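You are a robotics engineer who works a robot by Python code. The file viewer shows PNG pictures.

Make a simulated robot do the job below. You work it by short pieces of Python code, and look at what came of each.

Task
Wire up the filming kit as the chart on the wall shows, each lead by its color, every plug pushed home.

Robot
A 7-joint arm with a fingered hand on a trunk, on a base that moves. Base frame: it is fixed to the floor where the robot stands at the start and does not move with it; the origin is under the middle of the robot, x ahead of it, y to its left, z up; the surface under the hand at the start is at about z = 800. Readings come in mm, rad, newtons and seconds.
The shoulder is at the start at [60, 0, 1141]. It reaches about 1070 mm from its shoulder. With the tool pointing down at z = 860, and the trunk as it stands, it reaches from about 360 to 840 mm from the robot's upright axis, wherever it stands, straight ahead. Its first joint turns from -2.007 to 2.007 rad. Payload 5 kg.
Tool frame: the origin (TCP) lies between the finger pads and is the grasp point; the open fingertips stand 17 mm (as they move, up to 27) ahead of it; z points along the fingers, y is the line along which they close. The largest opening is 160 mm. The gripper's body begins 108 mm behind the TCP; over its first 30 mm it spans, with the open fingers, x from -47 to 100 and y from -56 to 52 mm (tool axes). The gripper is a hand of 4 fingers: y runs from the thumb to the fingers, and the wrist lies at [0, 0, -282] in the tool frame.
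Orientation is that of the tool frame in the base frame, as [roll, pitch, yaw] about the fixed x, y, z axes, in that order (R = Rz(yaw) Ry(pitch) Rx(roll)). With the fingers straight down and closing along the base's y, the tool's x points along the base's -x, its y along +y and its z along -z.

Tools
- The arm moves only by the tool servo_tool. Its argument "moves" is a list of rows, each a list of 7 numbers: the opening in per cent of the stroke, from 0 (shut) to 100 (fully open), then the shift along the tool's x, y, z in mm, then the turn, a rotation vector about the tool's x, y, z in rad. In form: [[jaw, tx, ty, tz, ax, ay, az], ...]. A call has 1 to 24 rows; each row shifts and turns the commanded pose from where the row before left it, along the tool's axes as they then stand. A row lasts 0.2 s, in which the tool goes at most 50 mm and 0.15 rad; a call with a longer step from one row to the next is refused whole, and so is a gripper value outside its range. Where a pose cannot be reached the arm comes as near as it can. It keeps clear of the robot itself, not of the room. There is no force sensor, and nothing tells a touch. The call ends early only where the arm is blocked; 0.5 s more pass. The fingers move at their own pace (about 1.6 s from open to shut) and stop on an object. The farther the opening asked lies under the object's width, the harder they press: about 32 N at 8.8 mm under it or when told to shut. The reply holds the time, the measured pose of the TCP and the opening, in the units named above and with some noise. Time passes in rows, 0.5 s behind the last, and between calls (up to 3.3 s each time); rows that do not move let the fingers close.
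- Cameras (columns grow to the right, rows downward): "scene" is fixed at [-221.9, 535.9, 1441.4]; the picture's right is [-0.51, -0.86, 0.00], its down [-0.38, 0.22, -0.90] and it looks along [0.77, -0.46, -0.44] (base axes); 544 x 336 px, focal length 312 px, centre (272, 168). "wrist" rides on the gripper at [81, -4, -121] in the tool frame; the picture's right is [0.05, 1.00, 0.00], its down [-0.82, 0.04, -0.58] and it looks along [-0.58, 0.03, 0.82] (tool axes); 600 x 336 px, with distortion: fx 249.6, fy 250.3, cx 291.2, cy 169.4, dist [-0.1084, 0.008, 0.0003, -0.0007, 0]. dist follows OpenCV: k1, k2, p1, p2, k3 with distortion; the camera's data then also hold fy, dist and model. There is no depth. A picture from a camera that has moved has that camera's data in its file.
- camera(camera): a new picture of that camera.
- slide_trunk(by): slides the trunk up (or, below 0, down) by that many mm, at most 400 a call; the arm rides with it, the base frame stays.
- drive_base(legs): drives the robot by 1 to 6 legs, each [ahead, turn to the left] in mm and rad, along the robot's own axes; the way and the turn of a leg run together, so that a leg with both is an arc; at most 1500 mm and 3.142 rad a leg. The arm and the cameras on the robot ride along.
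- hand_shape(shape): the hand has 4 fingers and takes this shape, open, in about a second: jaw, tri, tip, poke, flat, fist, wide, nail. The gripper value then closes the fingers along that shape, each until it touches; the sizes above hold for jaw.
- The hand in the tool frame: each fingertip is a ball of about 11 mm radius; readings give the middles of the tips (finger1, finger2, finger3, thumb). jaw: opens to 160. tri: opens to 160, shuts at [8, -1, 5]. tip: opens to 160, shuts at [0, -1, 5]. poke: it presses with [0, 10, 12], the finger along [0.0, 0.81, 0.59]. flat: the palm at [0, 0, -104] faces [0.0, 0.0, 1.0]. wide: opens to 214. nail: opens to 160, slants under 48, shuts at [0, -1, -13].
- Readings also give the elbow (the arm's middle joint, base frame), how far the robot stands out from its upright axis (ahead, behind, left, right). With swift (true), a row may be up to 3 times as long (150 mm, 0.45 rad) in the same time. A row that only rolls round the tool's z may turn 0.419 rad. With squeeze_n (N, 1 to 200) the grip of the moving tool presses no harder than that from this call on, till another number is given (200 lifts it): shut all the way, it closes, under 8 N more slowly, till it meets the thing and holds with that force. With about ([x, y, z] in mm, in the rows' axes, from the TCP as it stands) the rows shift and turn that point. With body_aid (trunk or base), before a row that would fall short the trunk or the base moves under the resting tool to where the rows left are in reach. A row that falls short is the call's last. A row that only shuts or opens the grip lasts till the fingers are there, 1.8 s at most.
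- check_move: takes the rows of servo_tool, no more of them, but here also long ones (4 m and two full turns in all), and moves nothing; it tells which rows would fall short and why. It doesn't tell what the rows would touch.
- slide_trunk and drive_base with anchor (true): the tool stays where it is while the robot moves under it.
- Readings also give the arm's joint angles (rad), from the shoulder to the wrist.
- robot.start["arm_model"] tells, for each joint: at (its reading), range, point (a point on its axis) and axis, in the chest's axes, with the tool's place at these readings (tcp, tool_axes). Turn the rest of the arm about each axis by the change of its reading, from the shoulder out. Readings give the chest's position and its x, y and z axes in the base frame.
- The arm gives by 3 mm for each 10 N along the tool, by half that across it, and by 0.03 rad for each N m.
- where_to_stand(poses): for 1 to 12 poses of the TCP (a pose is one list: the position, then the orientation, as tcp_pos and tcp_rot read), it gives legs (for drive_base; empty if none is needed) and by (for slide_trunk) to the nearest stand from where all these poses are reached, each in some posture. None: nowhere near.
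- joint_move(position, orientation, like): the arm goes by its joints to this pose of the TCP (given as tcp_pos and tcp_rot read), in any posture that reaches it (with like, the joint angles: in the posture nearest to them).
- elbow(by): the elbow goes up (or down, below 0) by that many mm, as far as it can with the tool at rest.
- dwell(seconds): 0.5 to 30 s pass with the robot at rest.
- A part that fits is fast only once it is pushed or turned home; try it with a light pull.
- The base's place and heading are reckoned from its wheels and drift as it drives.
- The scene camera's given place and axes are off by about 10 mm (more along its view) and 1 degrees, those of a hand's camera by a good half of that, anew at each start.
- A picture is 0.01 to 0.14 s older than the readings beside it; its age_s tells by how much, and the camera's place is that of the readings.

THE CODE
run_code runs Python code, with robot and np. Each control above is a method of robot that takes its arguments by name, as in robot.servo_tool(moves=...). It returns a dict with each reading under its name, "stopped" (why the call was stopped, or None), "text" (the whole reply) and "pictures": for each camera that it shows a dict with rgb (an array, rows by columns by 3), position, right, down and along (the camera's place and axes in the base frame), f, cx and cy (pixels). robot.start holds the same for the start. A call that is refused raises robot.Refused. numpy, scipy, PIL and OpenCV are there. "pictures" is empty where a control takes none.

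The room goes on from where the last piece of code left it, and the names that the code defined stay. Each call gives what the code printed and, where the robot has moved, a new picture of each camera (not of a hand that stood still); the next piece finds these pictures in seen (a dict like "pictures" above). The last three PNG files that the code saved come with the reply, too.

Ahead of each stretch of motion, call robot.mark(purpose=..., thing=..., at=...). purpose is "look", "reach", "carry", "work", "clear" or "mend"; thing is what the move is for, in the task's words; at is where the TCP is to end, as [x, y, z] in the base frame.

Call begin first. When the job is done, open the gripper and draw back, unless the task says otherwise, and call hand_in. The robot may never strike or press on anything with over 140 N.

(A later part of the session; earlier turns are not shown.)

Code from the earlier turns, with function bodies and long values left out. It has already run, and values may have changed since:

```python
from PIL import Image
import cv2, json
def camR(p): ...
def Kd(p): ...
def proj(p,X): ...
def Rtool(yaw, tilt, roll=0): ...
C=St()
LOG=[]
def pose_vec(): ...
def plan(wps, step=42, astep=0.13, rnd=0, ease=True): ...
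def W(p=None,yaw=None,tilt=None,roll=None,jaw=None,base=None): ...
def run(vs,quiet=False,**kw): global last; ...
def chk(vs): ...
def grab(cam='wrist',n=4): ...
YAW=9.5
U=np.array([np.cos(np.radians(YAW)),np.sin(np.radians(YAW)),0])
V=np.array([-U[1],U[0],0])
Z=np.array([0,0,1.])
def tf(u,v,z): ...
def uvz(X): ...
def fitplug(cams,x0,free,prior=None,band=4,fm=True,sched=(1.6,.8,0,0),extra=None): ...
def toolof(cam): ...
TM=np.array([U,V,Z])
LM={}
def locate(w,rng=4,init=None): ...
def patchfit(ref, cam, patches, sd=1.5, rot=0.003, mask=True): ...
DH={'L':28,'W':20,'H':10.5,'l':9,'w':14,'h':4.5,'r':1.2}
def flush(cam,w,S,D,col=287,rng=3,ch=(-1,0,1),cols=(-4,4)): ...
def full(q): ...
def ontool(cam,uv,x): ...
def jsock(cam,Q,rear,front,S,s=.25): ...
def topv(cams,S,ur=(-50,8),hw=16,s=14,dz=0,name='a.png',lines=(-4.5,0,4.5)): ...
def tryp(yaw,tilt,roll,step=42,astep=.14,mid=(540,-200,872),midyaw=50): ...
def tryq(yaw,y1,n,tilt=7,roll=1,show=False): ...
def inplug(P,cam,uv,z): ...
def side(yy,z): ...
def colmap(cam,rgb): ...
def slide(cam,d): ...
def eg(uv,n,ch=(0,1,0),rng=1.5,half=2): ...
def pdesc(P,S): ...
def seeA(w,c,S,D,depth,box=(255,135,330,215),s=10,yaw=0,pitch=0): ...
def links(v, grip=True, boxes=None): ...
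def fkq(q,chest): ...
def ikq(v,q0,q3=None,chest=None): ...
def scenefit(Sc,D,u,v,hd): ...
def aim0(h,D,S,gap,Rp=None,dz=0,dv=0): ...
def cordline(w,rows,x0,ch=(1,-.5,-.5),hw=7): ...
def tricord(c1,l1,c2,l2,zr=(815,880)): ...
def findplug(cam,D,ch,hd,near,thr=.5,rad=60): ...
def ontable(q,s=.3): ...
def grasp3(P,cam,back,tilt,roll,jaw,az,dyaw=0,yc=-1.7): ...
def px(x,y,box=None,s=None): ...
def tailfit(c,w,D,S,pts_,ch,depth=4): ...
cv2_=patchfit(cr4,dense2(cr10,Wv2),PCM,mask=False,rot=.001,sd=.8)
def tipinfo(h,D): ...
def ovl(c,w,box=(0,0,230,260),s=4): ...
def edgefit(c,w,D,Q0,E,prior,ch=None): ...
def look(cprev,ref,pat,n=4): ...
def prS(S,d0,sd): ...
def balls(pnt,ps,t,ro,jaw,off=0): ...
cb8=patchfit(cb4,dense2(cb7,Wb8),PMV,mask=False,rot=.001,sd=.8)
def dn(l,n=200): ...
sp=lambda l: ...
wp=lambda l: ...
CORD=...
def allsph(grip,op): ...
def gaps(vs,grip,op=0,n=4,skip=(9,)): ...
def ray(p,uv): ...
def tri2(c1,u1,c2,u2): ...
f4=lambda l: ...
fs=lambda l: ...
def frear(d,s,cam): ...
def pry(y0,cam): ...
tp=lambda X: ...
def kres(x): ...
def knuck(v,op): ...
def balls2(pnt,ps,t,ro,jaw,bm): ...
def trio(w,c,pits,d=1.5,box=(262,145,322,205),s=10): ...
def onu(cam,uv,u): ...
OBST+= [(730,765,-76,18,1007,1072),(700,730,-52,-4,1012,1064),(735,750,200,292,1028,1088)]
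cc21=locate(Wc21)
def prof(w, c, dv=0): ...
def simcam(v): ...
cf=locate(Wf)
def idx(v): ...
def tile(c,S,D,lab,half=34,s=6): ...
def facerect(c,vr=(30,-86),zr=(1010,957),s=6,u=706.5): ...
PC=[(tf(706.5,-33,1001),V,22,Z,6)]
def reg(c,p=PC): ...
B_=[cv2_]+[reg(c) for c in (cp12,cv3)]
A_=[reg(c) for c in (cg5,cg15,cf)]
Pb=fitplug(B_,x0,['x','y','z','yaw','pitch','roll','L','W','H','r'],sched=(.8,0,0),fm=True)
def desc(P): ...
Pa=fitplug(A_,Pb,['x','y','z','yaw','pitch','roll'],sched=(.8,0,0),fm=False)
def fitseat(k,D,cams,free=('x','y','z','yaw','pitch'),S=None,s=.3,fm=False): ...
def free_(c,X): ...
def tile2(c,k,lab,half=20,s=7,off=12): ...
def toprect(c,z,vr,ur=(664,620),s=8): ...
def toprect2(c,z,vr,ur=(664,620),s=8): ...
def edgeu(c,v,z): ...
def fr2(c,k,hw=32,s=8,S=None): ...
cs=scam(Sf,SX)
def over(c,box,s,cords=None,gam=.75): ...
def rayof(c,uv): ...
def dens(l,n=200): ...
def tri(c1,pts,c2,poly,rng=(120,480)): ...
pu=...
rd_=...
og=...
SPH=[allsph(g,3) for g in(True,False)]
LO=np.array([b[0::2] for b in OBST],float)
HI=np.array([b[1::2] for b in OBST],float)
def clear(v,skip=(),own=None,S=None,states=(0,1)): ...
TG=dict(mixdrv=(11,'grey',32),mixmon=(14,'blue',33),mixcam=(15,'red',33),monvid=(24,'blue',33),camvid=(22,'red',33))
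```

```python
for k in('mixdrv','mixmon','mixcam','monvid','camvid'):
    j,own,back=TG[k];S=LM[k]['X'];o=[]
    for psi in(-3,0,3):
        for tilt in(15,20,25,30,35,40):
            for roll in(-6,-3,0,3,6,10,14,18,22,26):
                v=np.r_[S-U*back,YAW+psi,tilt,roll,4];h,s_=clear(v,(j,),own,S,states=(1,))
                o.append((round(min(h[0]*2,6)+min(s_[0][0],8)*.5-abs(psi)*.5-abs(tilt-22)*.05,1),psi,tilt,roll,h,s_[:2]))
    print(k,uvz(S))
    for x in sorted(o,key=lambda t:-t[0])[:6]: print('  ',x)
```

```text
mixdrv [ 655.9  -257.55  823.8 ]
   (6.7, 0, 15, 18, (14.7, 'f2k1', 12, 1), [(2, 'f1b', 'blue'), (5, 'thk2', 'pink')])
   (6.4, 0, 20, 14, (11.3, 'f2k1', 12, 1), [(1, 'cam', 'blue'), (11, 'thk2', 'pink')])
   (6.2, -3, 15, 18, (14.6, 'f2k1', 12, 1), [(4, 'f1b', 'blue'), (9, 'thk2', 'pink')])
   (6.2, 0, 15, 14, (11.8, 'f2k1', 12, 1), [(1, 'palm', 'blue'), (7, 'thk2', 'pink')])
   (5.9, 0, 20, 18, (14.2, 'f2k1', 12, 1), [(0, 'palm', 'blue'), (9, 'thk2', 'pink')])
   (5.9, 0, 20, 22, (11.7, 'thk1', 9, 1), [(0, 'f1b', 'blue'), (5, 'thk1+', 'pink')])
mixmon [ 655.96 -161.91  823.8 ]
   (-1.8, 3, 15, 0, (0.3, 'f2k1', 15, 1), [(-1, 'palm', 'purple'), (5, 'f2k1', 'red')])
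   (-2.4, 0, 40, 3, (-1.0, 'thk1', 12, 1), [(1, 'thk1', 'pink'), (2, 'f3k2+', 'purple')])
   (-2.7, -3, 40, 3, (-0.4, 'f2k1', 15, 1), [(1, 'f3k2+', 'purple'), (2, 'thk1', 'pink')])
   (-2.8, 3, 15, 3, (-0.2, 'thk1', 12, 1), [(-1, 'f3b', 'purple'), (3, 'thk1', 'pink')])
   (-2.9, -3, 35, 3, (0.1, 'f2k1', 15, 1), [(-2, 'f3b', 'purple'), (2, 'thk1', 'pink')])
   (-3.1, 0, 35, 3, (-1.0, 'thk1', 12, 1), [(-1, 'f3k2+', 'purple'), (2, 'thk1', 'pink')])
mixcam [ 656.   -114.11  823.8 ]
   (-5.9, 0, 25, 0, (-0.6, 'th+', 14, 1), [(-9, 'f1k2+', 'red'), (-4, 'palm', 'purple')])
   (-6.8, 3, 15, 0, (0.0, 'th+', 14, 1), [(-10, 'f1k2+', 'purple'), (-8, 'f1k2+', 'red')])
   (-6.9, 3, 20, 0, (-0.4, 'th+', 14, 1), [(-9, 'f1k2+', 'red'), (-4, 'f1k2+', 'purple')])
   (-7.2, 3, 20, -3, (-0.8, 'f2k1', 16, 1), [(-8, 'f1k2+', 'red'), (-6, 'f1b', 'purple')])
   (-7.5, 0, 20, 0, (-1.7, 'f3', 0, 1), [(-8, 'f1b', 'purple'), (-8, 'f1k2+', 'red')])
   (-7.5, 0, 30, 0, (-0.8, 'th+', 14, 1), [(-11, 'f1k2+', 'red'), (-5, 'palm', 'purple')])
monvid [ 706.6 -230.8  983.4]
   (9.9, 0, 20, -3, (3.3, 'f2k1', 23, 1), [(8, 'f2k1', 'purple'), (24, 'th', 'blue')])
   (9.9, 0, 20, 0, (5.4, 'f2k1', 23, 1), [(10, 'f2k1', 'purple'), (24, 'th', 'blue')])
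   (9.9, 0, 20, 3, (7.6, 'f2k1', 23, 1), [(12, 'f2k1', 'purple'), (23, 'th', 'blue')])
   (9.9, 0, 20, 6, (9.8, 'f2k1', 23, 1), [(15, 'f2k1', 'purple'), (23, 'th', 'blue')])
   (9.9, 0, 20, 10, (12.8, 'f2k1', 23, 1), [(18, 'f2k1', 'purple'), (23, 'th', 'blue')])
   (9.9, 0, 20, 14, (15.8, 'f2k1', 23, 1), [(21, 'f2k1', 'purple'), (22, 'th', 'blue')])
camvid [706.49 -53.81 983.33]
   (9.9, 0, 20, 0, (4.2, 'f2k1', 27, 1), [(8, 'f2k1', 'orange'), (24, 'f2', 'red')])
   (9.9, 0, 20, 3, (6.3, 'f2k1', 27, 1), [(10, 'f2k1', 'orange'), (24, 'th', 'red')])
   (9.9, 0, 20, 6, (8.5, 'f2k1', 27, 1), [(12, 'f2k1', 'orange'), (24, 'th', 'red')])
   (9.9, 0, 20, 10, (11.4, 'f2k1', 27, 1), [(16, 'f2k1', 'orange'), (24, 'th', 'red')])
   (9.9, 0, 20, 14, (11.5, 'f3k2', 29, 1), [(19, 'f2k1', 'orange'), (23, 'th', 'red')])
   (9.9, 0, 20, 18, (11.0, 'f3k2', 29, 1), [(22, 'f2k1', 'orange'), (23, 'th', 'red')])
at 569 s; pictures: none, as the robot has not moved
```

```python
def intoolpts(v,l): return (l@TM-v[:3])@Rtool(*v[3:6])
def solid(v,l):
    T=intoolpts(v,l);o=[]
    for lo,hi in(((-47,-54,-175),(47,52,-104)),((47,-28,-145),(100,22,-104))):
        lo=np.array(lo);hi=np.array(hi);q=np.abs(T-(lo+hi)/2)-(hi-lo)/2;o.append(np.linalg.norm(np.maximum(q,0),axis=1)+np.minimum(q.max(1),0)-2)
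    return np.min(o)
# plug bodies only; reliefs go in as short cords
for j in(11,12,14,15,16,17): LO[j,0]=626.5
for k,j in(('mixdrv',11),('mixmic',12),('mixmon',14),('mixcam',15),('mixspk',16)):
    s_=uvz(LM[k]['X']);CORD['rel_'+k]=dens([s_+[-28,0,1],s_+[-40,0,1]],12)
def clear2(v,skip=(),own=(),S=None,states=(1,),op=3):
    hard=(1e9,);soft={}
    for st in states:
        N,P_,R_=allsph(st==0,op);X=(v[:3]+P_@Rtool(*v[3:6]).T)@TM.T
        q=np.abs(X[:,None]-(LO+HI)/2)-(HI-LO)/2;d=np.linalg.norm(np.maximum(q,0),axis=2)+np.minimum(q.max(2),0)-R_[:,None];d[:,list(skip)]=1e9
        i,j=np.unravel_index(d.argmin(),d.shape);hard=min(hard,(round(float(d[i,j]),1),N[i],int(j)))
        for k,l in CORD.items():
            if k in own: l=l[np.linalg.norm(l-uvz(S),axis=1)>62]
            if not len(l): continue
            dd=np.linalg.norm(X[:,None]-l[None,::2],axis=2).min(1)-R_-2;soft[k]=min(soft.get(k,(1e9,)),(round(float(dd.min())),N[dd.argmin()]),(round(float(solid(v,l))),'body'))
    return hard,sorted([(a,b,k) for k,(a,b) in soft.items()])[:3]
for k in('mixdrv','mixmon','mixcam'):
    j,own,back=TG[k];S=LM[k]['X'];o=[]
    for psi in(-4,0,4):
        for tilt in(0,5,10,15,20,25,30,35,40,45):
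            for roll in(-3,0,3,6,10,14,18,22,26,30):
                v=np.r_[S-U*back,YAW+psi,tilt,roll,4];h,s_=clear2(v,(j,),(own,'rel_'+k),S)
                o.append((round(min(h[0]*2,6)+min(s_[0][0],8)*.5-abs(psi)*.5-abs(tilt-22)*.05,1),psi,tilt,roll,h,s_[:2]))
    print(k,uvz(S));o.sort(key=lambda t:-t[0])
    for x in o[:6]: print('  ',x)
    v=np.r_[S-U*back,YAW+o[0][1],o[0][2],o[0][3],4]
    for c in('blue','purple'):
        T=intoolpts(v,CORD[c]);print('    ',c,np.round(T[(np.abs(T[:,0])<120)&(T[:,2]<-30)][::6]).astype(int).tolist())
```

```text
mixdrv [ 655.9  -257.55  823.8 ]
   (2.9, 0, 20, 26, (8.5, 'thk1', 9), [(-6, 'f1b', 'blue'), (0, 'thk1+', 'pink')])
   (1.4, 0, 20, 22, (11.7, 'thk1', 9), [(-9, 'body', 'blue'), (5, 'thk1+', 'pink')])
   (1.1, 0, 15, 22, (12.3, 'thk1', 9), [(-9, 'body', 'blue'), (3, 'thk2', 'pink')])
   (0.9, 0, 10, 22, (12.7, 'thk1', 9), [(-9, 'f1b', 'blue'), (-1, 'body', 'pink')])
   (0.8, 0, 25, 22, (11.1, 'thk1', 9), [(-10, 'body', 'blue'), (3, 'thk1+', 'pink')])
   (0.4, -4, 20, 26, (8.5, 'thk1', 9), [(-7, 'body', 'blue'), (0, 'thk1+', 'pink')])
     blue [[109, 45, -30], [113, 38, -41], [116, 31, -52], [119, 25, -62], [118, 7, -86], [111, -1, -95], [103, -7, -103], [90, -5, -105], [79, -2, -105], [68, 6, -102], [58, 14, -101], [48, 23, -102], [37, 30, -103], [27, 38, -104], [17, 46, -107], [7, 55, -110], [-3, 63, -113], [-13, 71, -115], [-24, 77, -116], [-37, 81, -115], [-50, 85, -113], [-62, 89, -112], [-75, 93, -111]]
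     purple [[-84, 144, -83], [-75, 144, -83], [-67, 144, -84], [-59, 145, -81], [-52, 146, -76], [-45, 148, -72], [-38, 153, -69], [-31, 157, -66], [-25, 161, -62], [-18, 165, -59], [-12, 169, -55], [-7, 174, -50], [-1, 178, -46], [5, 182, -41], [11, 187, -36], [16, 191, -32]]
mixmon [ 655.96 -161.91  823.8 ]
   (5.1, 0, 40, 0, (3.2, 'f1', 9), [(0, 'f1+', 'black'), (2, 'f2k1', 'red')])
   (5.1, 0, 40, 3, (5.8, 'thk1', 12), [(0, 'thk1', 'rel_mixmic'), (1, 'thk1', 'pink')])
   (4.8, 0, 35, 3, (5.1, 'thk1', 12), [(-1, 'f3k2+', 'purple'), (0, 'thk1', 'rel_mixmic')])
   (4.8, 0, 45, 3, (6.5, 'thk1', 12), [(0, 'thk1', 'pink'), (0, 'thk1', 'rel_mixmic')])
   (4.3, 0, 35, 0, (4.9, 'f2k1', 15), [(-2, 'f3b', 'purple'), (2, 'f2k1', 'rel_mixcam')])
   (4.3, 0, 35, 6, (3.9, 'thk1', 12), [(-2, 'thk1', 'rel_mixmic'), (-1, 'thk1', 'pink')])
     blue [[37, -11, -30], [46, -16, -39], [54, -21, -48], [63, -26, -57], [71, -31, -65], [75, -41, -73], [78, -51, -81], [81, -61, -89], [83, -71, -97], [84, -81, -106], [85, -93, -113], [84, -104, -119], [77, -115, -121], [70, -126, -124], [59, -129, -123], [46, -131, -120], [35, -124, -116], [24, -118, -113], [12, -112, -113], [0, -107, -113], [-12, -102, -113], [-25, -97, -113], [-37, -92, -115], [-49, -87, -116], [-61, -83, -118], [-73, -78, -118], [-86, -76, -114], [-98, -74, -109], [-110, -72, -105]]
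     purple [[-120, -8, -96], [-112, -4, -96], [-105, 0, -95], [-99, 6, -96], [-93, 13, -97], [-87, 19, -98], [-82, 25, -99], [-76, 31, -99], [-71, 38, -99], [-65, 44, -98], [-60, 51, -98], [-55, 58, -98], [-49, 64, -97], [-44, 71, -97], [-39, 77, -96], [-33, 84, -97], [-28, 90, -98], [-22, 97, -99], [-17, 103, -100], [-11, 109, -103], [-5, 115, -105], [0, 121, -108], [7, 126, -109], [13, 131, -109], [20, 136, -110], [27, 141, -110], [33, 147, -108], [38, 152, -105], [43, 158, -101], [49, 164, -98], [54, 170, -95]]
mixcam [ 656.   -114.11  823.8 ]
   (0.3, 0, 35, 3, (3.5, 'th+', 14), [(-10, 'f1k2+', 'red'), (-8, 'f3b', 'purple')])
   (0.2, 0, 30, 3, (2.8, 'th+', 14), [(-10, 'f1k2+', 'red'), (-5, 'body', 'purple')])
   (-0.1, 0, 30, 0, (2.9, 'f3', 0), [(-11, 'f1k2+', 'red'), (-5, 'body', 'purple')])
   (-0.7, 0, 35, 0, (4.5, 'th+', 14), [(-12, 'f1k2+', 'red'), (-6, 'f3b', 'purple')])
   (-0.8, 0, 40, 10, (2.8, 'th+', 14), [(-11, 'f1k2+', 'red'), (-11, 'f3k2+', 'purple')])
   (-0.9, -4, 30, 6, (3.9, 'th+', 14), [(-9, 'f1k2+', 'red'), (-5, 'body', 'purple')])
     blue [[40, -59, -31], [49, -64, -39], [58, -69, -47], [67, -74, -55], [75, -80, -64], [79, -90, -71], [83, -100, -79], [85, -110, -88], [88, -119, -96], [89, -129, -105], [90, -140, -112], [88, -151, -118], [81, -162, -122], [75, -173, -126], [62, -174, -124], [49, -174, -123], [38, -167, -119], [27, -160, -118], [15, -155, -119], [3, -149, -119], [-9, -144, -120], [-21, -139, -122], [-33, -133, -124], [-44, -128, -126], [-56, -123, -129], [-68, -119, -129], [-81, -116, -125], [-94, -114, -122], [-106, -111, -119], [-119, -109, -116]]
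     purple [[-120, -51, -108], [-112, -48, -109], [-105, -44, -107], [-97, -40, -106], [-91, -34, -106], [-85, -28, -106], [-79, -22, -107], [-73, -16, -107], [-68, -10, -106], [-62, -4, -105], [-56, 3, -104], [-51, 9, -103], [-45, 15, -101], [-40, 22, -100], [-35, 28, -99], [-29, 35, -98], [-23, 41, -98], [-18, 47, -98], [-12, 53, -98], [-6, 60, -99], [0, 65, -101], [6, 71, -102], [12, 77, -104], [19, 82, -104], [26, 87, -104], [33, 92, -104], [40, 96, -104], [45, 102, -100], [50, 107, -96], [55, 113, -93], [61, 118, -89], [66, 124, -85]]
at 569 s; pictures: none, as the robot has not moved
```

```python
def rearpose(S,back,tilt,roll,jaw,psi=0,dz=0,dv=0):
    v=np.r_[S,YAW+psi,tilt,roll,jaw];Rt=Rtool(*v[3:6]);v[:3]=S-U*back+Z*dz+V*dv-Rt@np.array([-6.3,-1.1,.5]);return v
Sg=LM['mixdrv']['X']
for tilt,roll in((20,8),(14,8),(26,8),(20,13),(14,13)):
    v=rearpose(Sg,27.3,tilt,roll,5.3);T=intoolpts(v,CORD['blue']);T=T[(np.abs(T[:,0])<105)&(T[:,2]<-55)]
    print(tilt,roll,np.round(uvz(v[:3]),1),clear2(v,(11,),('grey','rel_mixdrv'),Sg,op=4));print('   ',np.round(T[::8]).astype(int).tolist())
g3=rearpose(Sg,38,17,10,8,dz=3)
w1=W(tf(552,-262,1015),yaw=YAW,tilt=20,roll=8,jaw=50);w2=W(tf(560,-270,945),base=w1);w3=W(tf(572,-268,880),tilt=18,roll=10,base=w1)
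vs=plan([w1,w2,w3,g3],rnd=30);chk(vs)
for v in vs:
    T=intoolpts(v,CORD['blue']);i=np.argmin(np.abs(T[:,0])+1e3*(CORD['blue'][:,2]<880))
    print(np.round(uvz(v[:3])),np.round(v[4:]),clear2(v,(11,),('grey','rel_mixdrv'),Sg,op=v[6]*.8),np.round(T[i]))
```

```text
20 8 [ 622.5 -256.2  822.3] ((6.3, 'f3', 0), [(-26, 'body', 'blue'), (8, 'f2k1', 'rel_mixmic'), (9, 'f2k1', 'pink')])
    [[103, -26, -99], [86, -27, -102], [71, -20, -102], [56, -11, -103], [41, -2, -107], [26, 6, -111], [11, 14, -117], [-3, 22, -124], [-17, 30, -130], [-33, 36, -134], [-50, 40, -134], [-67, 44, -133], [-84, 47, -133]]
14 8 [ 622.4 -256.3  822.9] ((3.5, 'f3', 0), [(-26, 'body', 'blue'), (9, 'f2k1', 'rel_mixmic'), (10, 'f2k1', 'pink')])
    [[105, -27, -89], [88, -25, -93], [74, -15, -93], [59, -6, -99], [45, 2, -105], [30, 10, -111], [17, 18, -119], [3, 26, -127], [-10, 34, -135], [-27, 38, -137], [-44, 42, -138], [-61, 45, -140]]
26 8 [ 622.7 -256.1  821.7] ((7.6, 'f2k1', 12), [(-24, 'body', 'blue'), (7, 'f2k1', 'pink'), (7, 'f2k1', 'rel_mixmic')])
    [[97, 45, -56], [102, 32, -67], [102, -14, -103], [92, -26, -110], [75, -27, -111], [60, -20, -109], [45, -11, -109], [30, -2, -112], [14, 6, -114], [-1, 14, -118], [-16, 22, -123], [-31, 30, -128], [-46, 36, -130], [-64, 40, -128], [-81, 44, -126], [-98, 47, -124]]
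20 13 [ 622.5 -256.1  822.4] ((11.2, 'f2k1', 12), [(-20, 'body', 'blue'), (12, 'f2k1', 'rel_mixmic'), (12, 'thk1+', 'pink')])
    [[105, -21, -100], [87, -22, -104], [72, -15, -103], [58, -5, -103], [43, 4, -107], [28, 13, -110], [14, 22, -115], [0, 31, -121], [-14, 40, -127], [-29, 47, -130], [-46, 51, -130], [-63, 56, -129], [-80, 60, -129]]
14 13 [ 622.4 -256.2  823. ] ((11.6, 'f2k1', 12), [(-20, 'body', 'blue'), (8, 'thk2', 'pink'), (13, 'f2k1', 'rel_mixmic')])
    [[104, -21, -91], [88, -19, -95], [73, -9, -94], [59, 1, -99], [45, 10, -104], [31, 18, -109], [17, 27, -117], [4, 36, -124], [-9, 45, -131], [-26, 50, -133], [-43, 54, -134], [-60, 58, -135]]
every row is in reach
fingertips at the last pose, as now bent (base frame): [[592.0, -36.0, 854.0], [632.0, -62.0, 836.0], [649.0, -30.0, 871.0], [661.0, -241.0, 806.0]]
[ 539.  -75. 1065.] [34.  1. 95.] ((144.8, 'f3', 29), [(132, 'f2', 'orange'), (134, 'thk1', 'blue'), (139, 'th', 'purple')]) [   1. -167.  120.]
[ 542. -115. 1054.] [31.  2. 86.] ((130.6, 'f3', 29), [(112, 'th', 'blue'), (128, 'f3', 'orange'), (131, 'f2', 'red')]) [   0. -132.  107.]
[ 545. -154. 1044.] [28.  4. 76.] ((125.0, 'f3', 29), [(95, 'th', 'blue'), (121, 'f3', 'red'), (122, 'f3', 'orange')]) [ -1. -98.  98.]
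[ 547. -194. 1033.] [25.  5. 66.] ((122.1, 'f3', 29), [(86, 'th', 'blue'), (112, 'f2', 'purple'), (112, 'f3', 'red')]) [  0. -63.  91.]
[ 550. -234. 1022.] [22.  7. 57.] ((126.0, 'f3', 22), [(88, 'th', 'blue'), (108, 'f2', 'purple'), (116, 'f3', 'red')]) [ -1. -27.  85.]
[ 554. -263.  996.] [20.  8. 50.] ((100.3, 'f3', 23), [(67, 'f2', 'blue'), (82, 'f3', 'purple'), (95, 'thk1', 'pink')]) [-1.  0. 66.]
[ 559. -268.  956.] [20.  8. 50.] ((83.1, 'f3', 23), [(39, 'f2', 'blue'), (47, 'f3', 'purple'), (82, 'thk1', 'pink')]) [-1.  6. 31.]
[ 566. -269.  915.] [19.  9. 50.] ((78.5, 'f3+', 23), [(22, 'f3', 'purple'), (27, 'f2', 'blue'), (71, 'thk1', 'pink')]) [ 1.  7. -5.]
[ 577. -266.  876.] [18. 10. 43.] ((65.4, 'th', 9), [(18, 'f3k2+', 'blue'), (24, 'f3', 'purple'), (50, 'thk1', 'pink')]) [  0.  11. -45.]
[ 600. -260.  842.] [17. 10. 21.] ((34.2, 'f2', 12), [(-6, 'body', 'blue'), (20, 'th', 'pink'), (28, 'th', 'grey')]) [ -0.  18. -91.]
[ 612. -256.  826.] [17. 10.  8.] ((17.2, 'f3', 0), [(-21, 'body', 'blue'), (11, 'thk1', 'pink'), (12, 'th', 'grey')]) [  -0.   22. -114.]
at 569 s; pictures: scene, wrist
```

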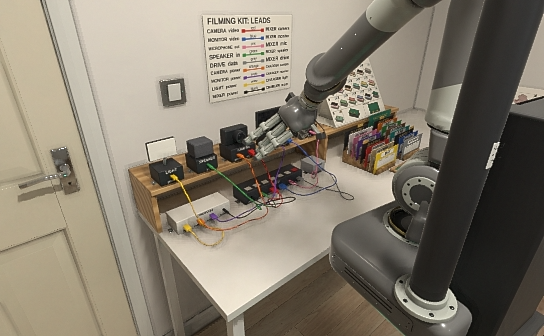

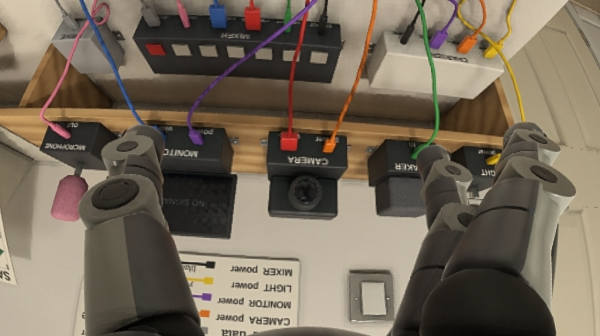

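```python
Sr=LM['camvid']['X'].copy()
a1=rearpose(Sr,50,22,6,12,dz=18);a2=rearpose(Sr,35,22,6,6,dz=-2)
print(uvz(a1[:3]),uvz(a2[:3]),clear2(rearpose(Sr,29,22,6,6,dz=-2),(22,),('red',),Sr,op=5,states=(0,1)))
robot.mark(purpose='mend',thing='red lead: plug in CAMERA video has sagged, push it home again',at=[float(x) for x in rearpose(Sr,28.5,22,6,6)[:3]])
vs=plan([W(tf(610,-53,1030),tilt=26,roll=4,jaw=35),a1],rnd=25);print([clear2(v,(22,),('red',),Sr,op=v[6]*.8)[0] for v in vs])
run(vs)
Wm1=grab('wrist',10);cm1=patchfit(cv2_,locate(Wm1),PC+[(tf(706.5,-28,1007.6),V,45,Z,3)],mask=True,rot=.001,sd=.8);print(cm1['ncc'],cm1['dev'],uvz(toolof(cm1)[0]-C.p))
Image.fromarray(tile(cm1,Sr,DH,'now',40,9)).save('a.png')
```

```text
[650.46 -52.52 999.56] [665.46 -52.52 979.56] ((3.3, 'f3+', 4), [(9, 'f2k1', 'orange'), (21, 'th', 'red'), (45, 'thk2', 'purple')])
[(140.4, 'f3', 26), (107.8, 'f3', 26), (76.6, 'f3', 26), (45.7, 'f2', 27), (32.1, 'f2+', 27)]
t 570.9 tcp [650.9, 57.2, 998.7] err [ 0.69  1.64 -0.86] roterr(mrad) [-3.  3.  0.] w 96.0 stop None
[0.97, 0.94] [-0.15  0.58  0.39] [-0.46  1.36 -0.29]
at 572 s; pictures: scene, wrist, a.png
```

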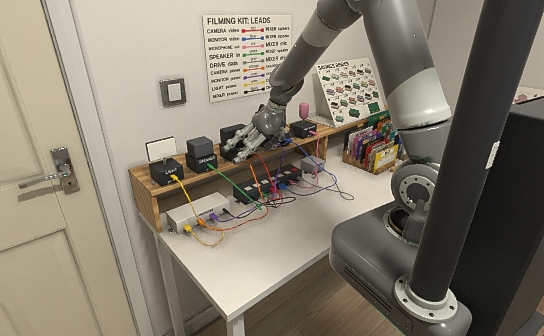

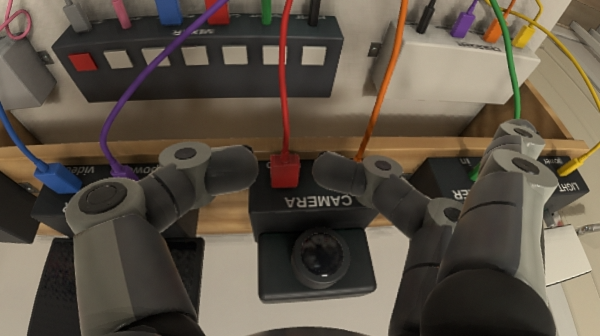

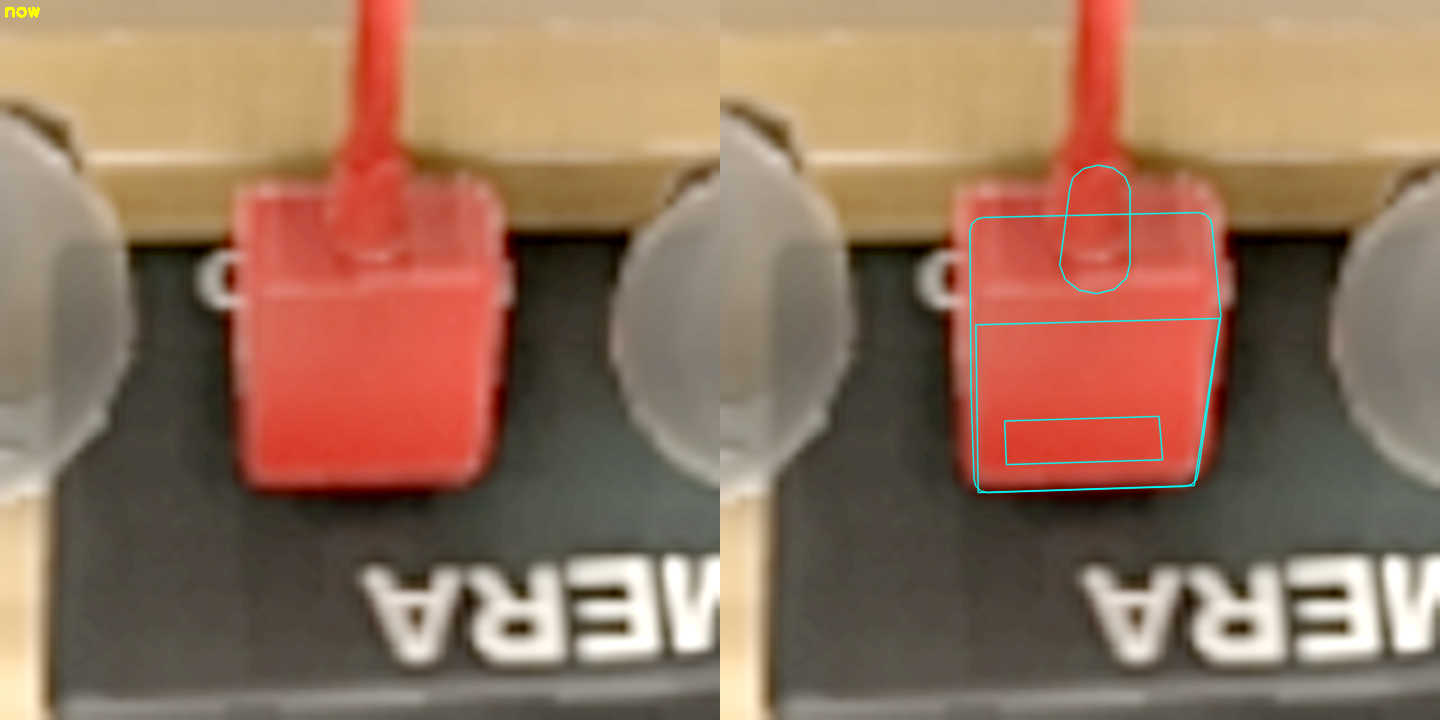

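```python
a2=rearpose(Sr,36,22,6,6.5,dz=-2.5,dv=-1.3)
vs=plan([a2],step=10,ease=False);vs=[W(v[:3],jaw=j,base=v) for v,j in zip(vs,(10,8,6.5))];print(len(vs))
run(vs)
Wm2,cm2=look(cm1,cv2_,PC,8)
print(uvz(toolof(cm2)[0]))
Pm=fitplug([cm1,cm2,A_[0],A_[1]],Pa,['x','y','z','yaw','pitch','roll'],sched=(.8,0,0),fm=True);S=Sr;desc(Pm)
Image.fromarray(tile(cm2,Sr,DH,'now',40,9)).save('a.png')
```

```text
3
t 573.1 tcp [663.2, 57.2, 980.2] err [-1.03  0.61  1.14] roterr(mrad) [-2.  1.  0.] w 11.6 stop None
[0.98] tip moved [ 12.81  -1.6  -19.59] off [-1.66  1.04  0.66] rep [-0.9  0.8  1.1] f3 (array([ 685.9,   67.4, 1016.3]), np.float64(9.7)) w 11.6
[662.8  -52.78 979.72]
front-S [-2.47 -0.21  0.99] rear-S [-31.45  -0.49  -1.97] {'pitch': np.float64(5.8), 'roll': np.float64(0.1), 'L': np.float64(29.1), 'W': np.float64(21.3), 'H': np.float64(10.8), 'r': np.float64(2.5), 'rms': np.float64(0.6)} yaw 0.6 {'x': 0.06, 'y': 0.04, 'z': 0.05, 'yaw': 0.14, 'pitch': 0.17, 'roll': 0.23}
at 573 s; pictures: scene, wrist, a.png
```

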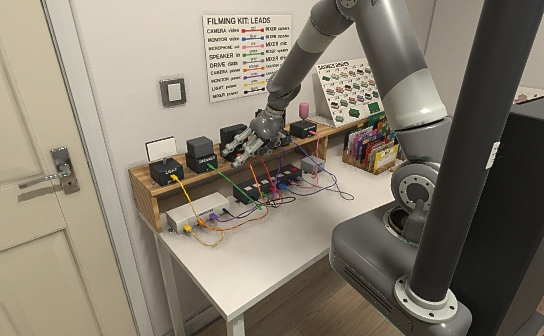

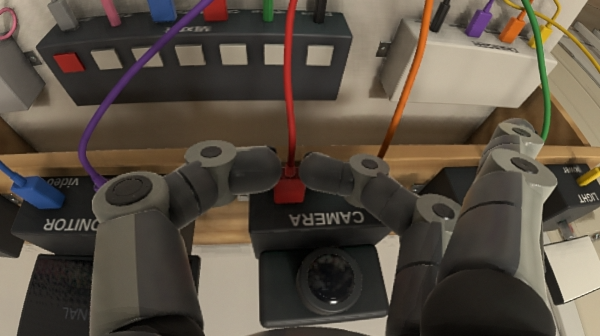

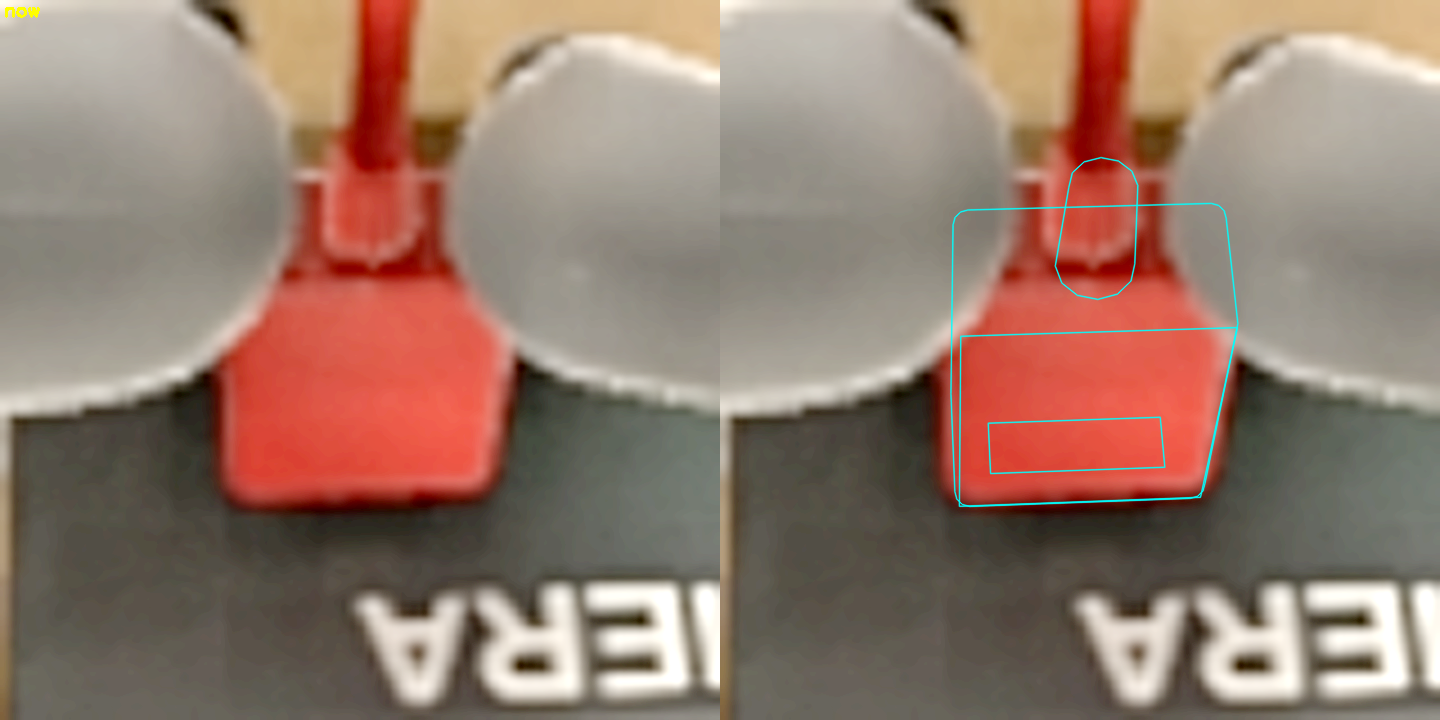

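```python
c0=uvz(C.p)
vs=[W(tf(*(c0+d_))) for d_ in ([5,0,0],[9,0,.3],[11.5,0,1.6],[13.5,0,2.8],[15.5,0,3.2])]
run(vs)
Wm3,cm3=look(cm2,cv2_,PC,8)
print(uvz(toolof(cm3)[0]));flush(cm3,Wm3,Sr,DH,ch=(1,-.5,-.5));flush(cm2,Wm2,Sr,DH,ch=(1,-.5,-.5))
Image.fromarray(tile(cm3,Sr,DH,'now',40,9)).save('a.png')
```

```text
t 574.6 tcp [670.0, 57.4, 981.0] err [-9.52 -1.75 -1.26] roterr(mrad) [-2.  9. -1.] w 11.3 stop None
[0.98] tip moved [ 7.51 -1.76  1.01] off [-9.74 -0.59 -1.26] rep [-9.7 -0.2 -1.3] f3 (array([ 694.7,   64.5, 1014.9]), np.float64(0.9)) w 11.3
[670.22 -54.41 981.  ]
body to face [-0.46, -0.31]
body to face [1.15, 1.48]
at 575 s; pictures: scene, wrist, a.png
```

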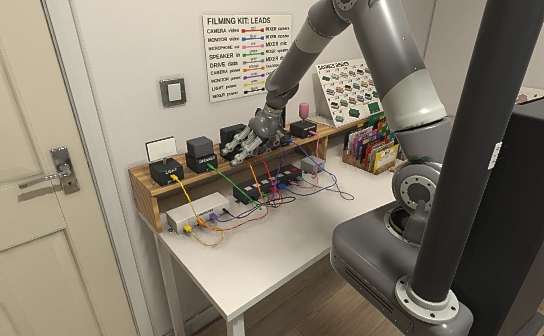

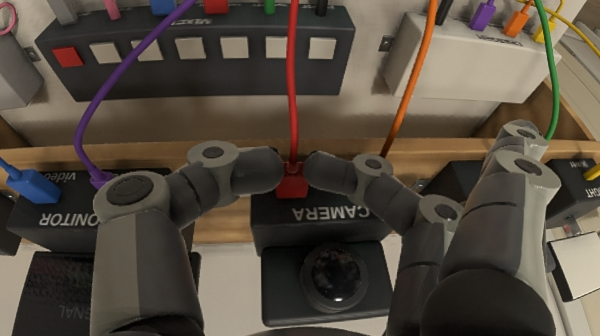

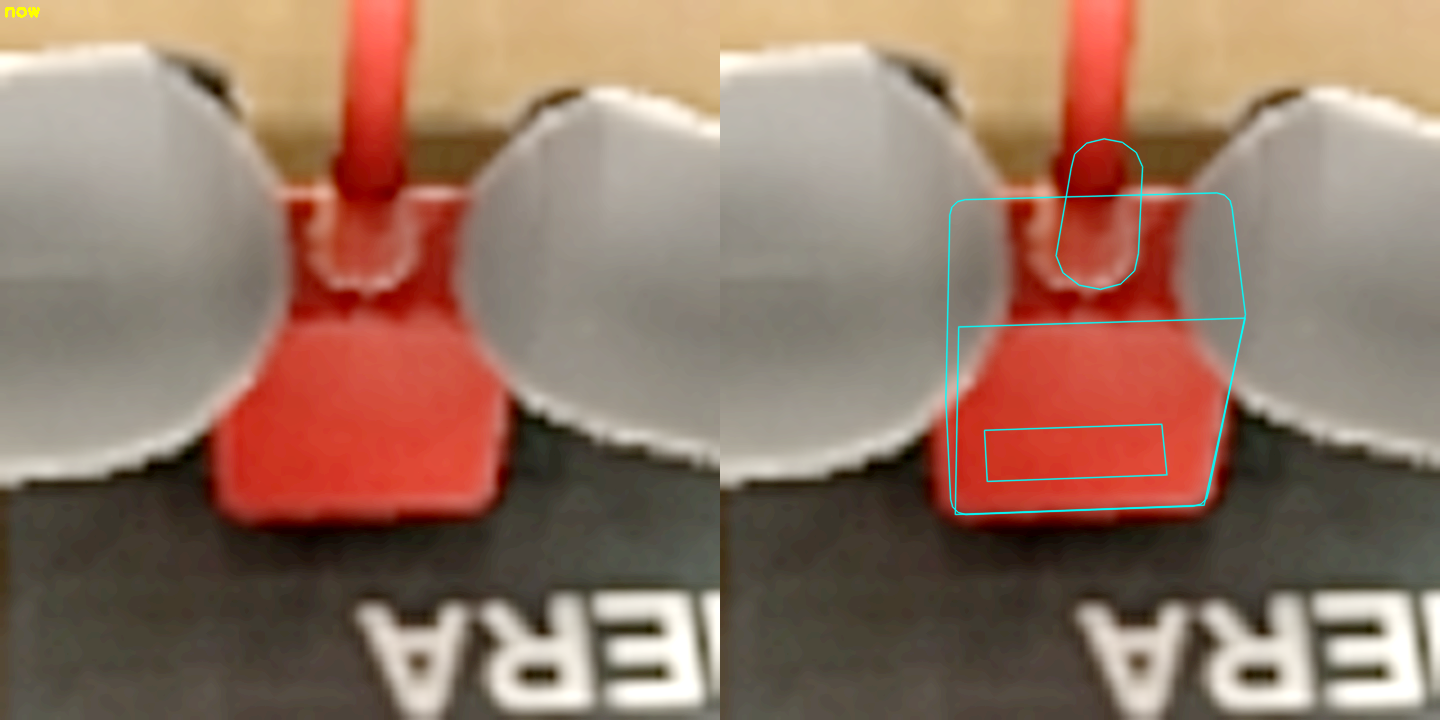

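```python
def force(c,free):
    d_=(toolof(c)[0]-C.p)-np.array(free)@TM;Rt=Rtool(*pose_vec()[3:6]);F=-(Rt@((Rt.T@d_)/[.15,.15,.3]));print('force on plug (u,v,z)',np.round(uvz(F)));return uvz(F)
def neutral(c,free,Fu):
    # command that leaves the hand where it is with a purely axial push Fu
    Rt=Rtool(*pose_vec()[3:6]);return toolof(c)[0]-np.array(free)@TM+Rt@((Rt.T@(U*Fu))*[.15,.15,.3])
FR=(-1.66,1.04,.66);force(cm3,FR)
p=neutral(cm3,FR,58);print(uvz(p-C.p))
run([W(C.p+(p-C.p)*s) for s in(.3,.55,.8,1)])
Wm4,cm4=look(cm3,cv2_,PC,8)
print(uvz(toolof(cm4)[0]));flush(cm4,Wm4,Sr,DH,ch=(1,-.5,-.5));force(cm4,FR)
Image.fromarray(tile(cm4,Sr,DH,'now',40,9)).save('a.png')
```

```text
force on plug (u,v,z) [52. 10. 17.]
[ 1.84 -1.31 -4.93]
t 575.7 tcp [670.6, 54.9, 978.3] err [-10.95  -3.25   0.97] roterr(mrad) [-2.  7. -1.] w 10.8 stop None
[0.97] tip moved [ 0.09 -1.16 -2.39] off [-11.46  -0.46   1.16] rep [-11.3  -1.4   1. ] f3 (array([ 694.7,   63.4, 1012.4]), np.float64(0.9)) w 10.8
[670.34 -55.59 978.5 ]
body to face [0.07, 0.22]
force on plug (u,v,z) [60.  9. 10.]
at 576 s; pictures: scene, wrist, a.png
```

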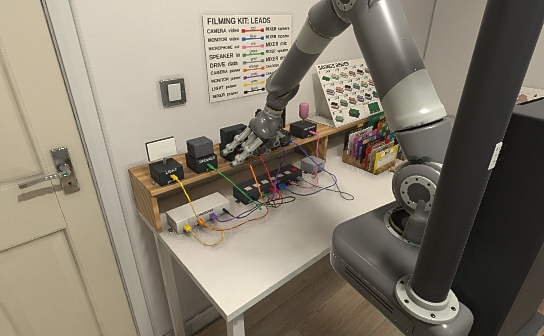

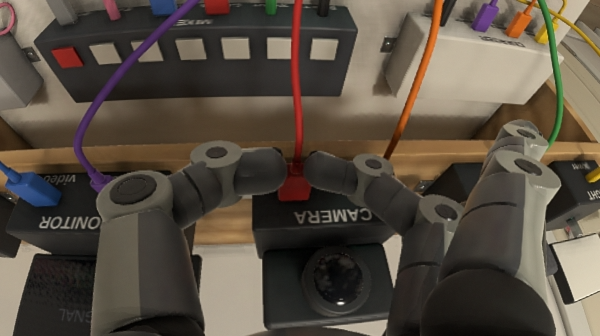

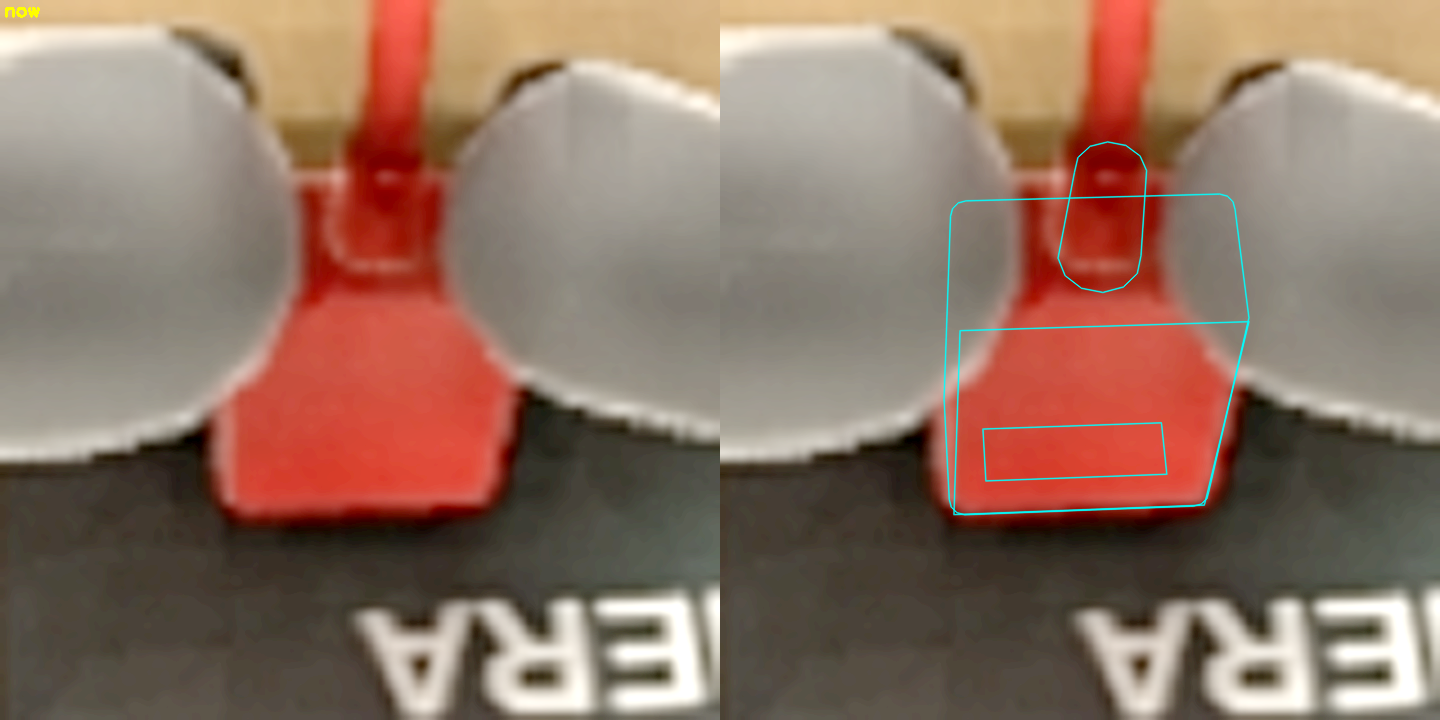

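```python
c0=uvz(C.p)
vs=[W(tf(*(c0+d_))) for d_ in ([-.5,.3,2],[-1,.5,3.8],[-6,.3,4.2],[-11,0,4.4],[-16,0,4.4])]
run(vs)
Wm5,cm5=look(cm4,cv2_,PC,10)
print(uvz(toolof(cm5)[0]));flush(cm5,Wm5,Sr,DH,ch=(1,-.5,-.5))
Image.fromarray(tile(cm5,Sr,DH,'now',40,9)).save('a.png')
```

```text
t 577.3 tcp [665.1, 54.3, 982.0] err [-0.67 -1.21  0.27] roterr(mrad) [-1.  3.  3.] w 11.4 stop None
[0.98] tip moved [-6.52  0.55  4.63] off [-1.94 -0.    1.24] rep [-0.9 -1.1  0.3] f3 (array([ 686.3,   67.2, 1021.1]), np.float64(9.3)) w 11.4
[663.87 -55.14 982.97]
body to face [-0.09, -0.57]
at 577 s; pictures: scene, wrist, a.png
```

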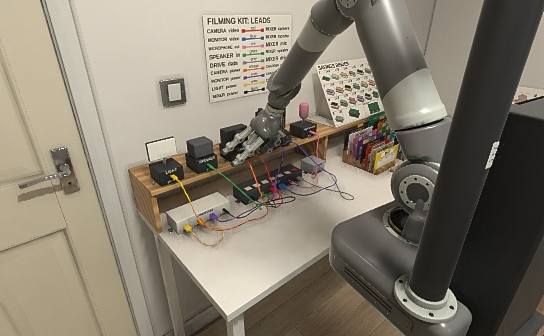

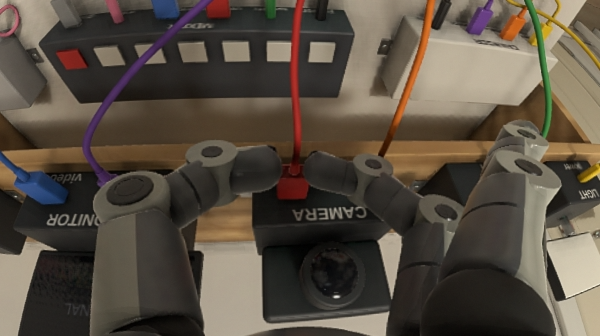

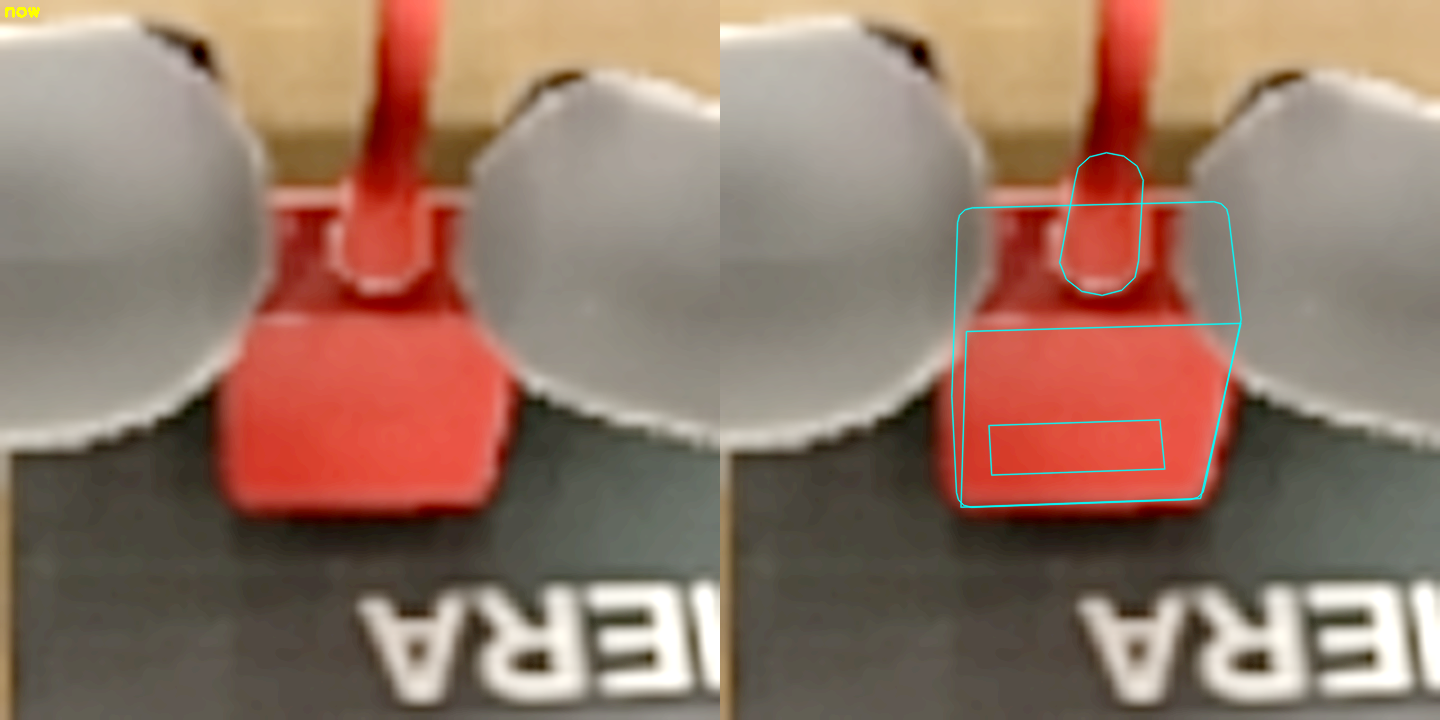

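```python
L_=[fr2(c,k) for k,c in(('monvid',cm5),('monvid',cm2),('monvid',cc21),('camvid',B_[1]),('camvid',B_[2]),('camvid',A_[0]))]
L_[3]=L_[3][:,::-1];L_[4]=L_[4][:,::-1]
Image.fromarray(np.vstack([np.hstack(L_[i:i+3]) for i in(0,3)])).save('a.png')
PM=[(tf(706.5,-210,1001),V,26,Z,6)]
Bm=[patchfit(cb8,c,PM,mask=True,rot=.001,sd=.8) for c in(cm5,cm2,cc21)];print([(c['ncc'],c['dev']) for c in Bm])
S=LM['monvid']['X'];x0=dict(Pb,x=S[0],y=S[1],z=S[2]+1,yaw=YAW,pitch=2,roll=0)
def pri(Q):
    e=uvz(np.array([Q['x'],Q['y'],Q['z']])-S);return [e[1]/.1]
Pbl=fitplug(Bm,x0,['x','y','z','yaw','pitch'],prior=pri,sched=(.8,0,0),fm=True);desc(Pbl)
```

```text
[([0.97], array([ 0.31,  0.09, -0.09])), ([0.97], array([ 0.21, -0.07, -0.01])), ([0.83], array([ 0.05, -0.04, -0.18]))]
front-S [-0.4  -0.09  0.37] rear-S [-29.53  -0.79  -0.06] {'pitch': np.float64(0.8), 'roll': 0, 'L': np.float64(29.1), 'W': np.float64(21.3), 'H': np.float64(10.8), 'r': np.float64(2.5), 'rms': np.float64(1.0)} yaw 1.4 {'x': 0.1, 'y': 0.08, 'z': 0.05, 'yaw': 0.2, 'pitch': 0.11}
at 577 s; pictures: a.png
```

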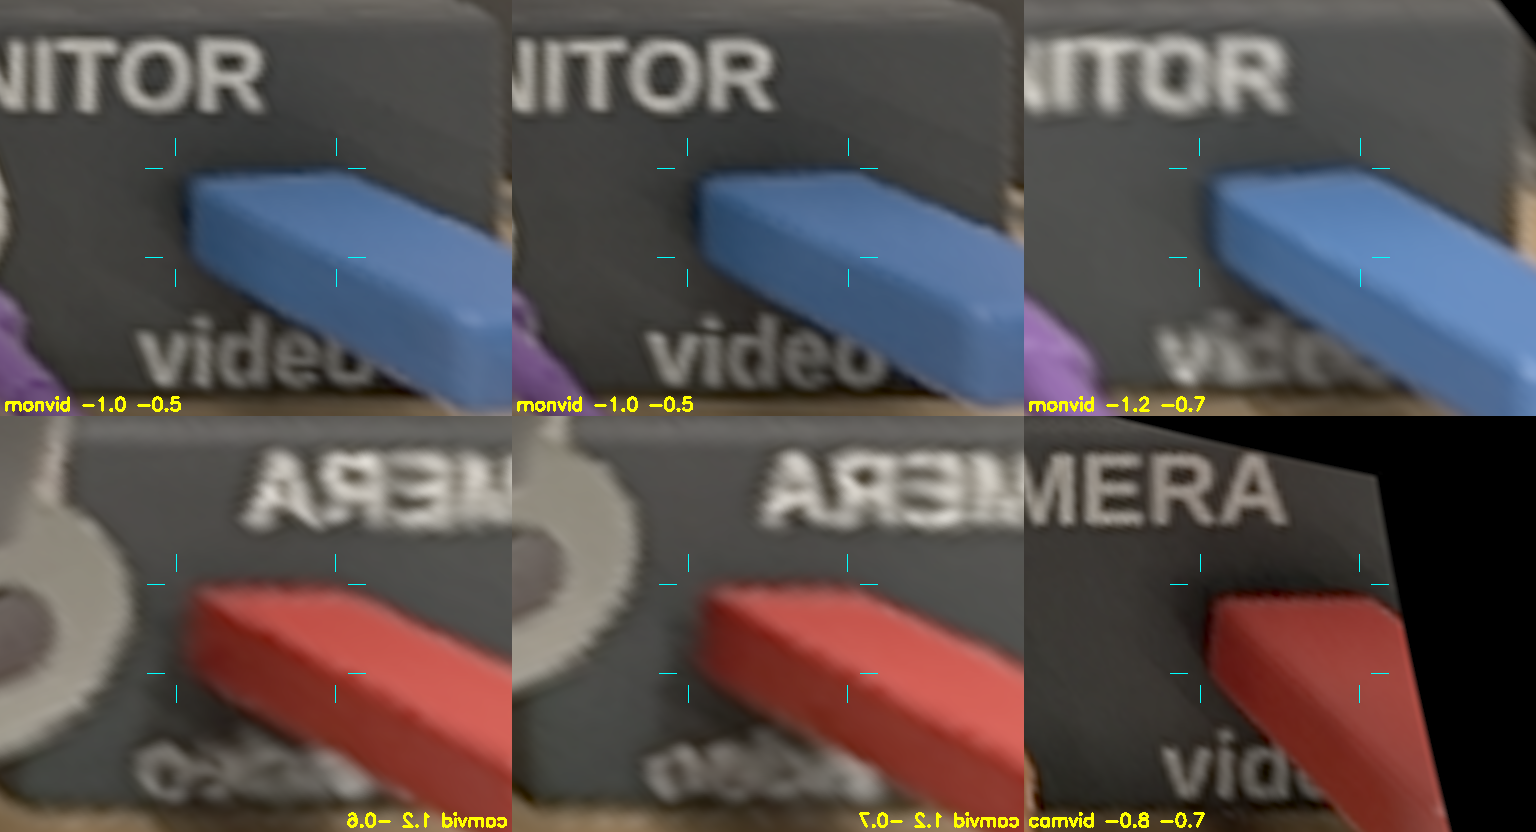

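```python
for tilt in(25,32,38,44):
    for roll in(5,10,15):
        v=rearpose(Sg,27.3,tilt,roll,5.3);l=CORD['blue'];T=intoolpts(v,l);up=l[:,2]>850;s_=np.r_[0,np.cumsum(np.linalg.norm(np.diff(l,axis=0),axis=1))];s_=s_[-1]-s_+10
        o=[]
        for x in(-47,0,47,90):
            i=np.argmin(np.abs(T[:,0]-x)+1e3*~up);o.append((int(s_[i]),np.round(T[i]).astype(int).tolist()))
        CB=CORD.pop('blue');r_=clear2(v,(11,),('grey','rel_mixdrv'),Sg,op=4);CORD['blue']=CB
        print(tilt,roll,o,r_[0],r_[1][:2])
```

```text
25 5 [(65, [-47, 29, -132]), (119, [1, 8, -119]), (172, [47, -15, -107]), (221, [90, -30, -107])] (4.0, 'f3', 0) [(4, 'f2k1', 'rel_mixmic'), (5, 'f2k1', 'pink')]
25 10 [(62, [-48, 42, -129]), (117, [-1, 18, -118]), (172, [47, -8, -108]), (221, [89, -24, -109])] (8.9, 'f2k1', 12) [(8, 'f2k1', 'rel_mixmic'), (9, 'f2k1', 'pink')]
25 15 [(62, [-46, 53, -125]), (117, [0, 27, -116]), (172, [46, -1, -109]), (223, [91, -19, -111])] (12.2, 'f2k1', 12) [(8, 'thk1+', 'pink'), (12, 'f2k1', 'rel_mixmic')]
32 5 [(82, [-47, 24, -127]), (135, [0, 2, -116]), (188, [47, -22, -114]), (240, [90, -18, -114])] (5.8, 'f2k1', 12) [(3, 'f2k1', 'rel_mixmic'), (4, 'f2k1', 'pink')]
32 10 [(80, [-47, 36, -125]), (135, [0, 10, -115]), (190, [47, -17, -116]), (242, [90, -13, -114])] (8.5, 'f2k1', 12) [(7, 'f2k1', 'rel_mixmic'), (8, 'f2k1', 'pink')]
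32 15 [(78, [-47, 49, -122]), (135, [1, 18, -114]), (190, [47, -11, -117]), (242, [90, -8, -115])] (11.5, 'f2k1', 12) [(5, 'thk1+', 'pink'), (11, 'f2k1', 'rel_mixmic')]
38 5 [(95, [-48, 18, -120]), (148, [0, -4, -116]), (203, [46, -31, -124]), (282, [87, 15, -105])] (5.7, 'f2k1', 12) [(2, 'f2k1', 'pink'), (2, 'f2k1', 'rel_mixmic')]
38 10 [(95, [-47, 29, -119]), (148, [0, 4, -116]), (205, [47, -25, -126]), (282, [88, 18, -103])] (8.2, 'f2k1', 12) [(5, 'f2k1', 'rel_mixmic'), (6, 'f2k1', 'pink')]
38 15 [(93, [-47, 40, -116]), (148, [0, 12, -116]), (207, [48, -19, -128]), (282, [89, 20, -102])] (10.8, 'thk1', 9) [(3, 'thk1+', 'pink'), (9, 'f2k1', 'rel_mixmic')]
44 5 [(111, [-46, 12, -115]), (161, [-1, -10, -118]), (218, [48, -30, -132]), (282, [75, 15, -114])] (5.7, 'f2k1', 12) [(1, 'f2k1', 'pink'), (1, 'f2k1', 'rel_mixmic')]
44 10 [(108, [-47, 23, -114]), (163, [1, -4, -118]), (218, [46, -25, -134]), (282, [76, 18, -113])] (7.8, 'f2k1', 12) [(4, 'f2k1', 'rel_mixmic'), (4, 'thk1+', 'pink')]
44 15 [(106, [-47, 33, -112]), (163, [1, 3, -118]), (221, [47, -19, -136]), (282, [78, 20, -111])] (8.9, 'thk1', 9) [(0, 'thk1+', 'pink'), (8, 'f2k1', 'rel_mixmic')]
at 577 s; pictures: none, as the robot has not moved
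```

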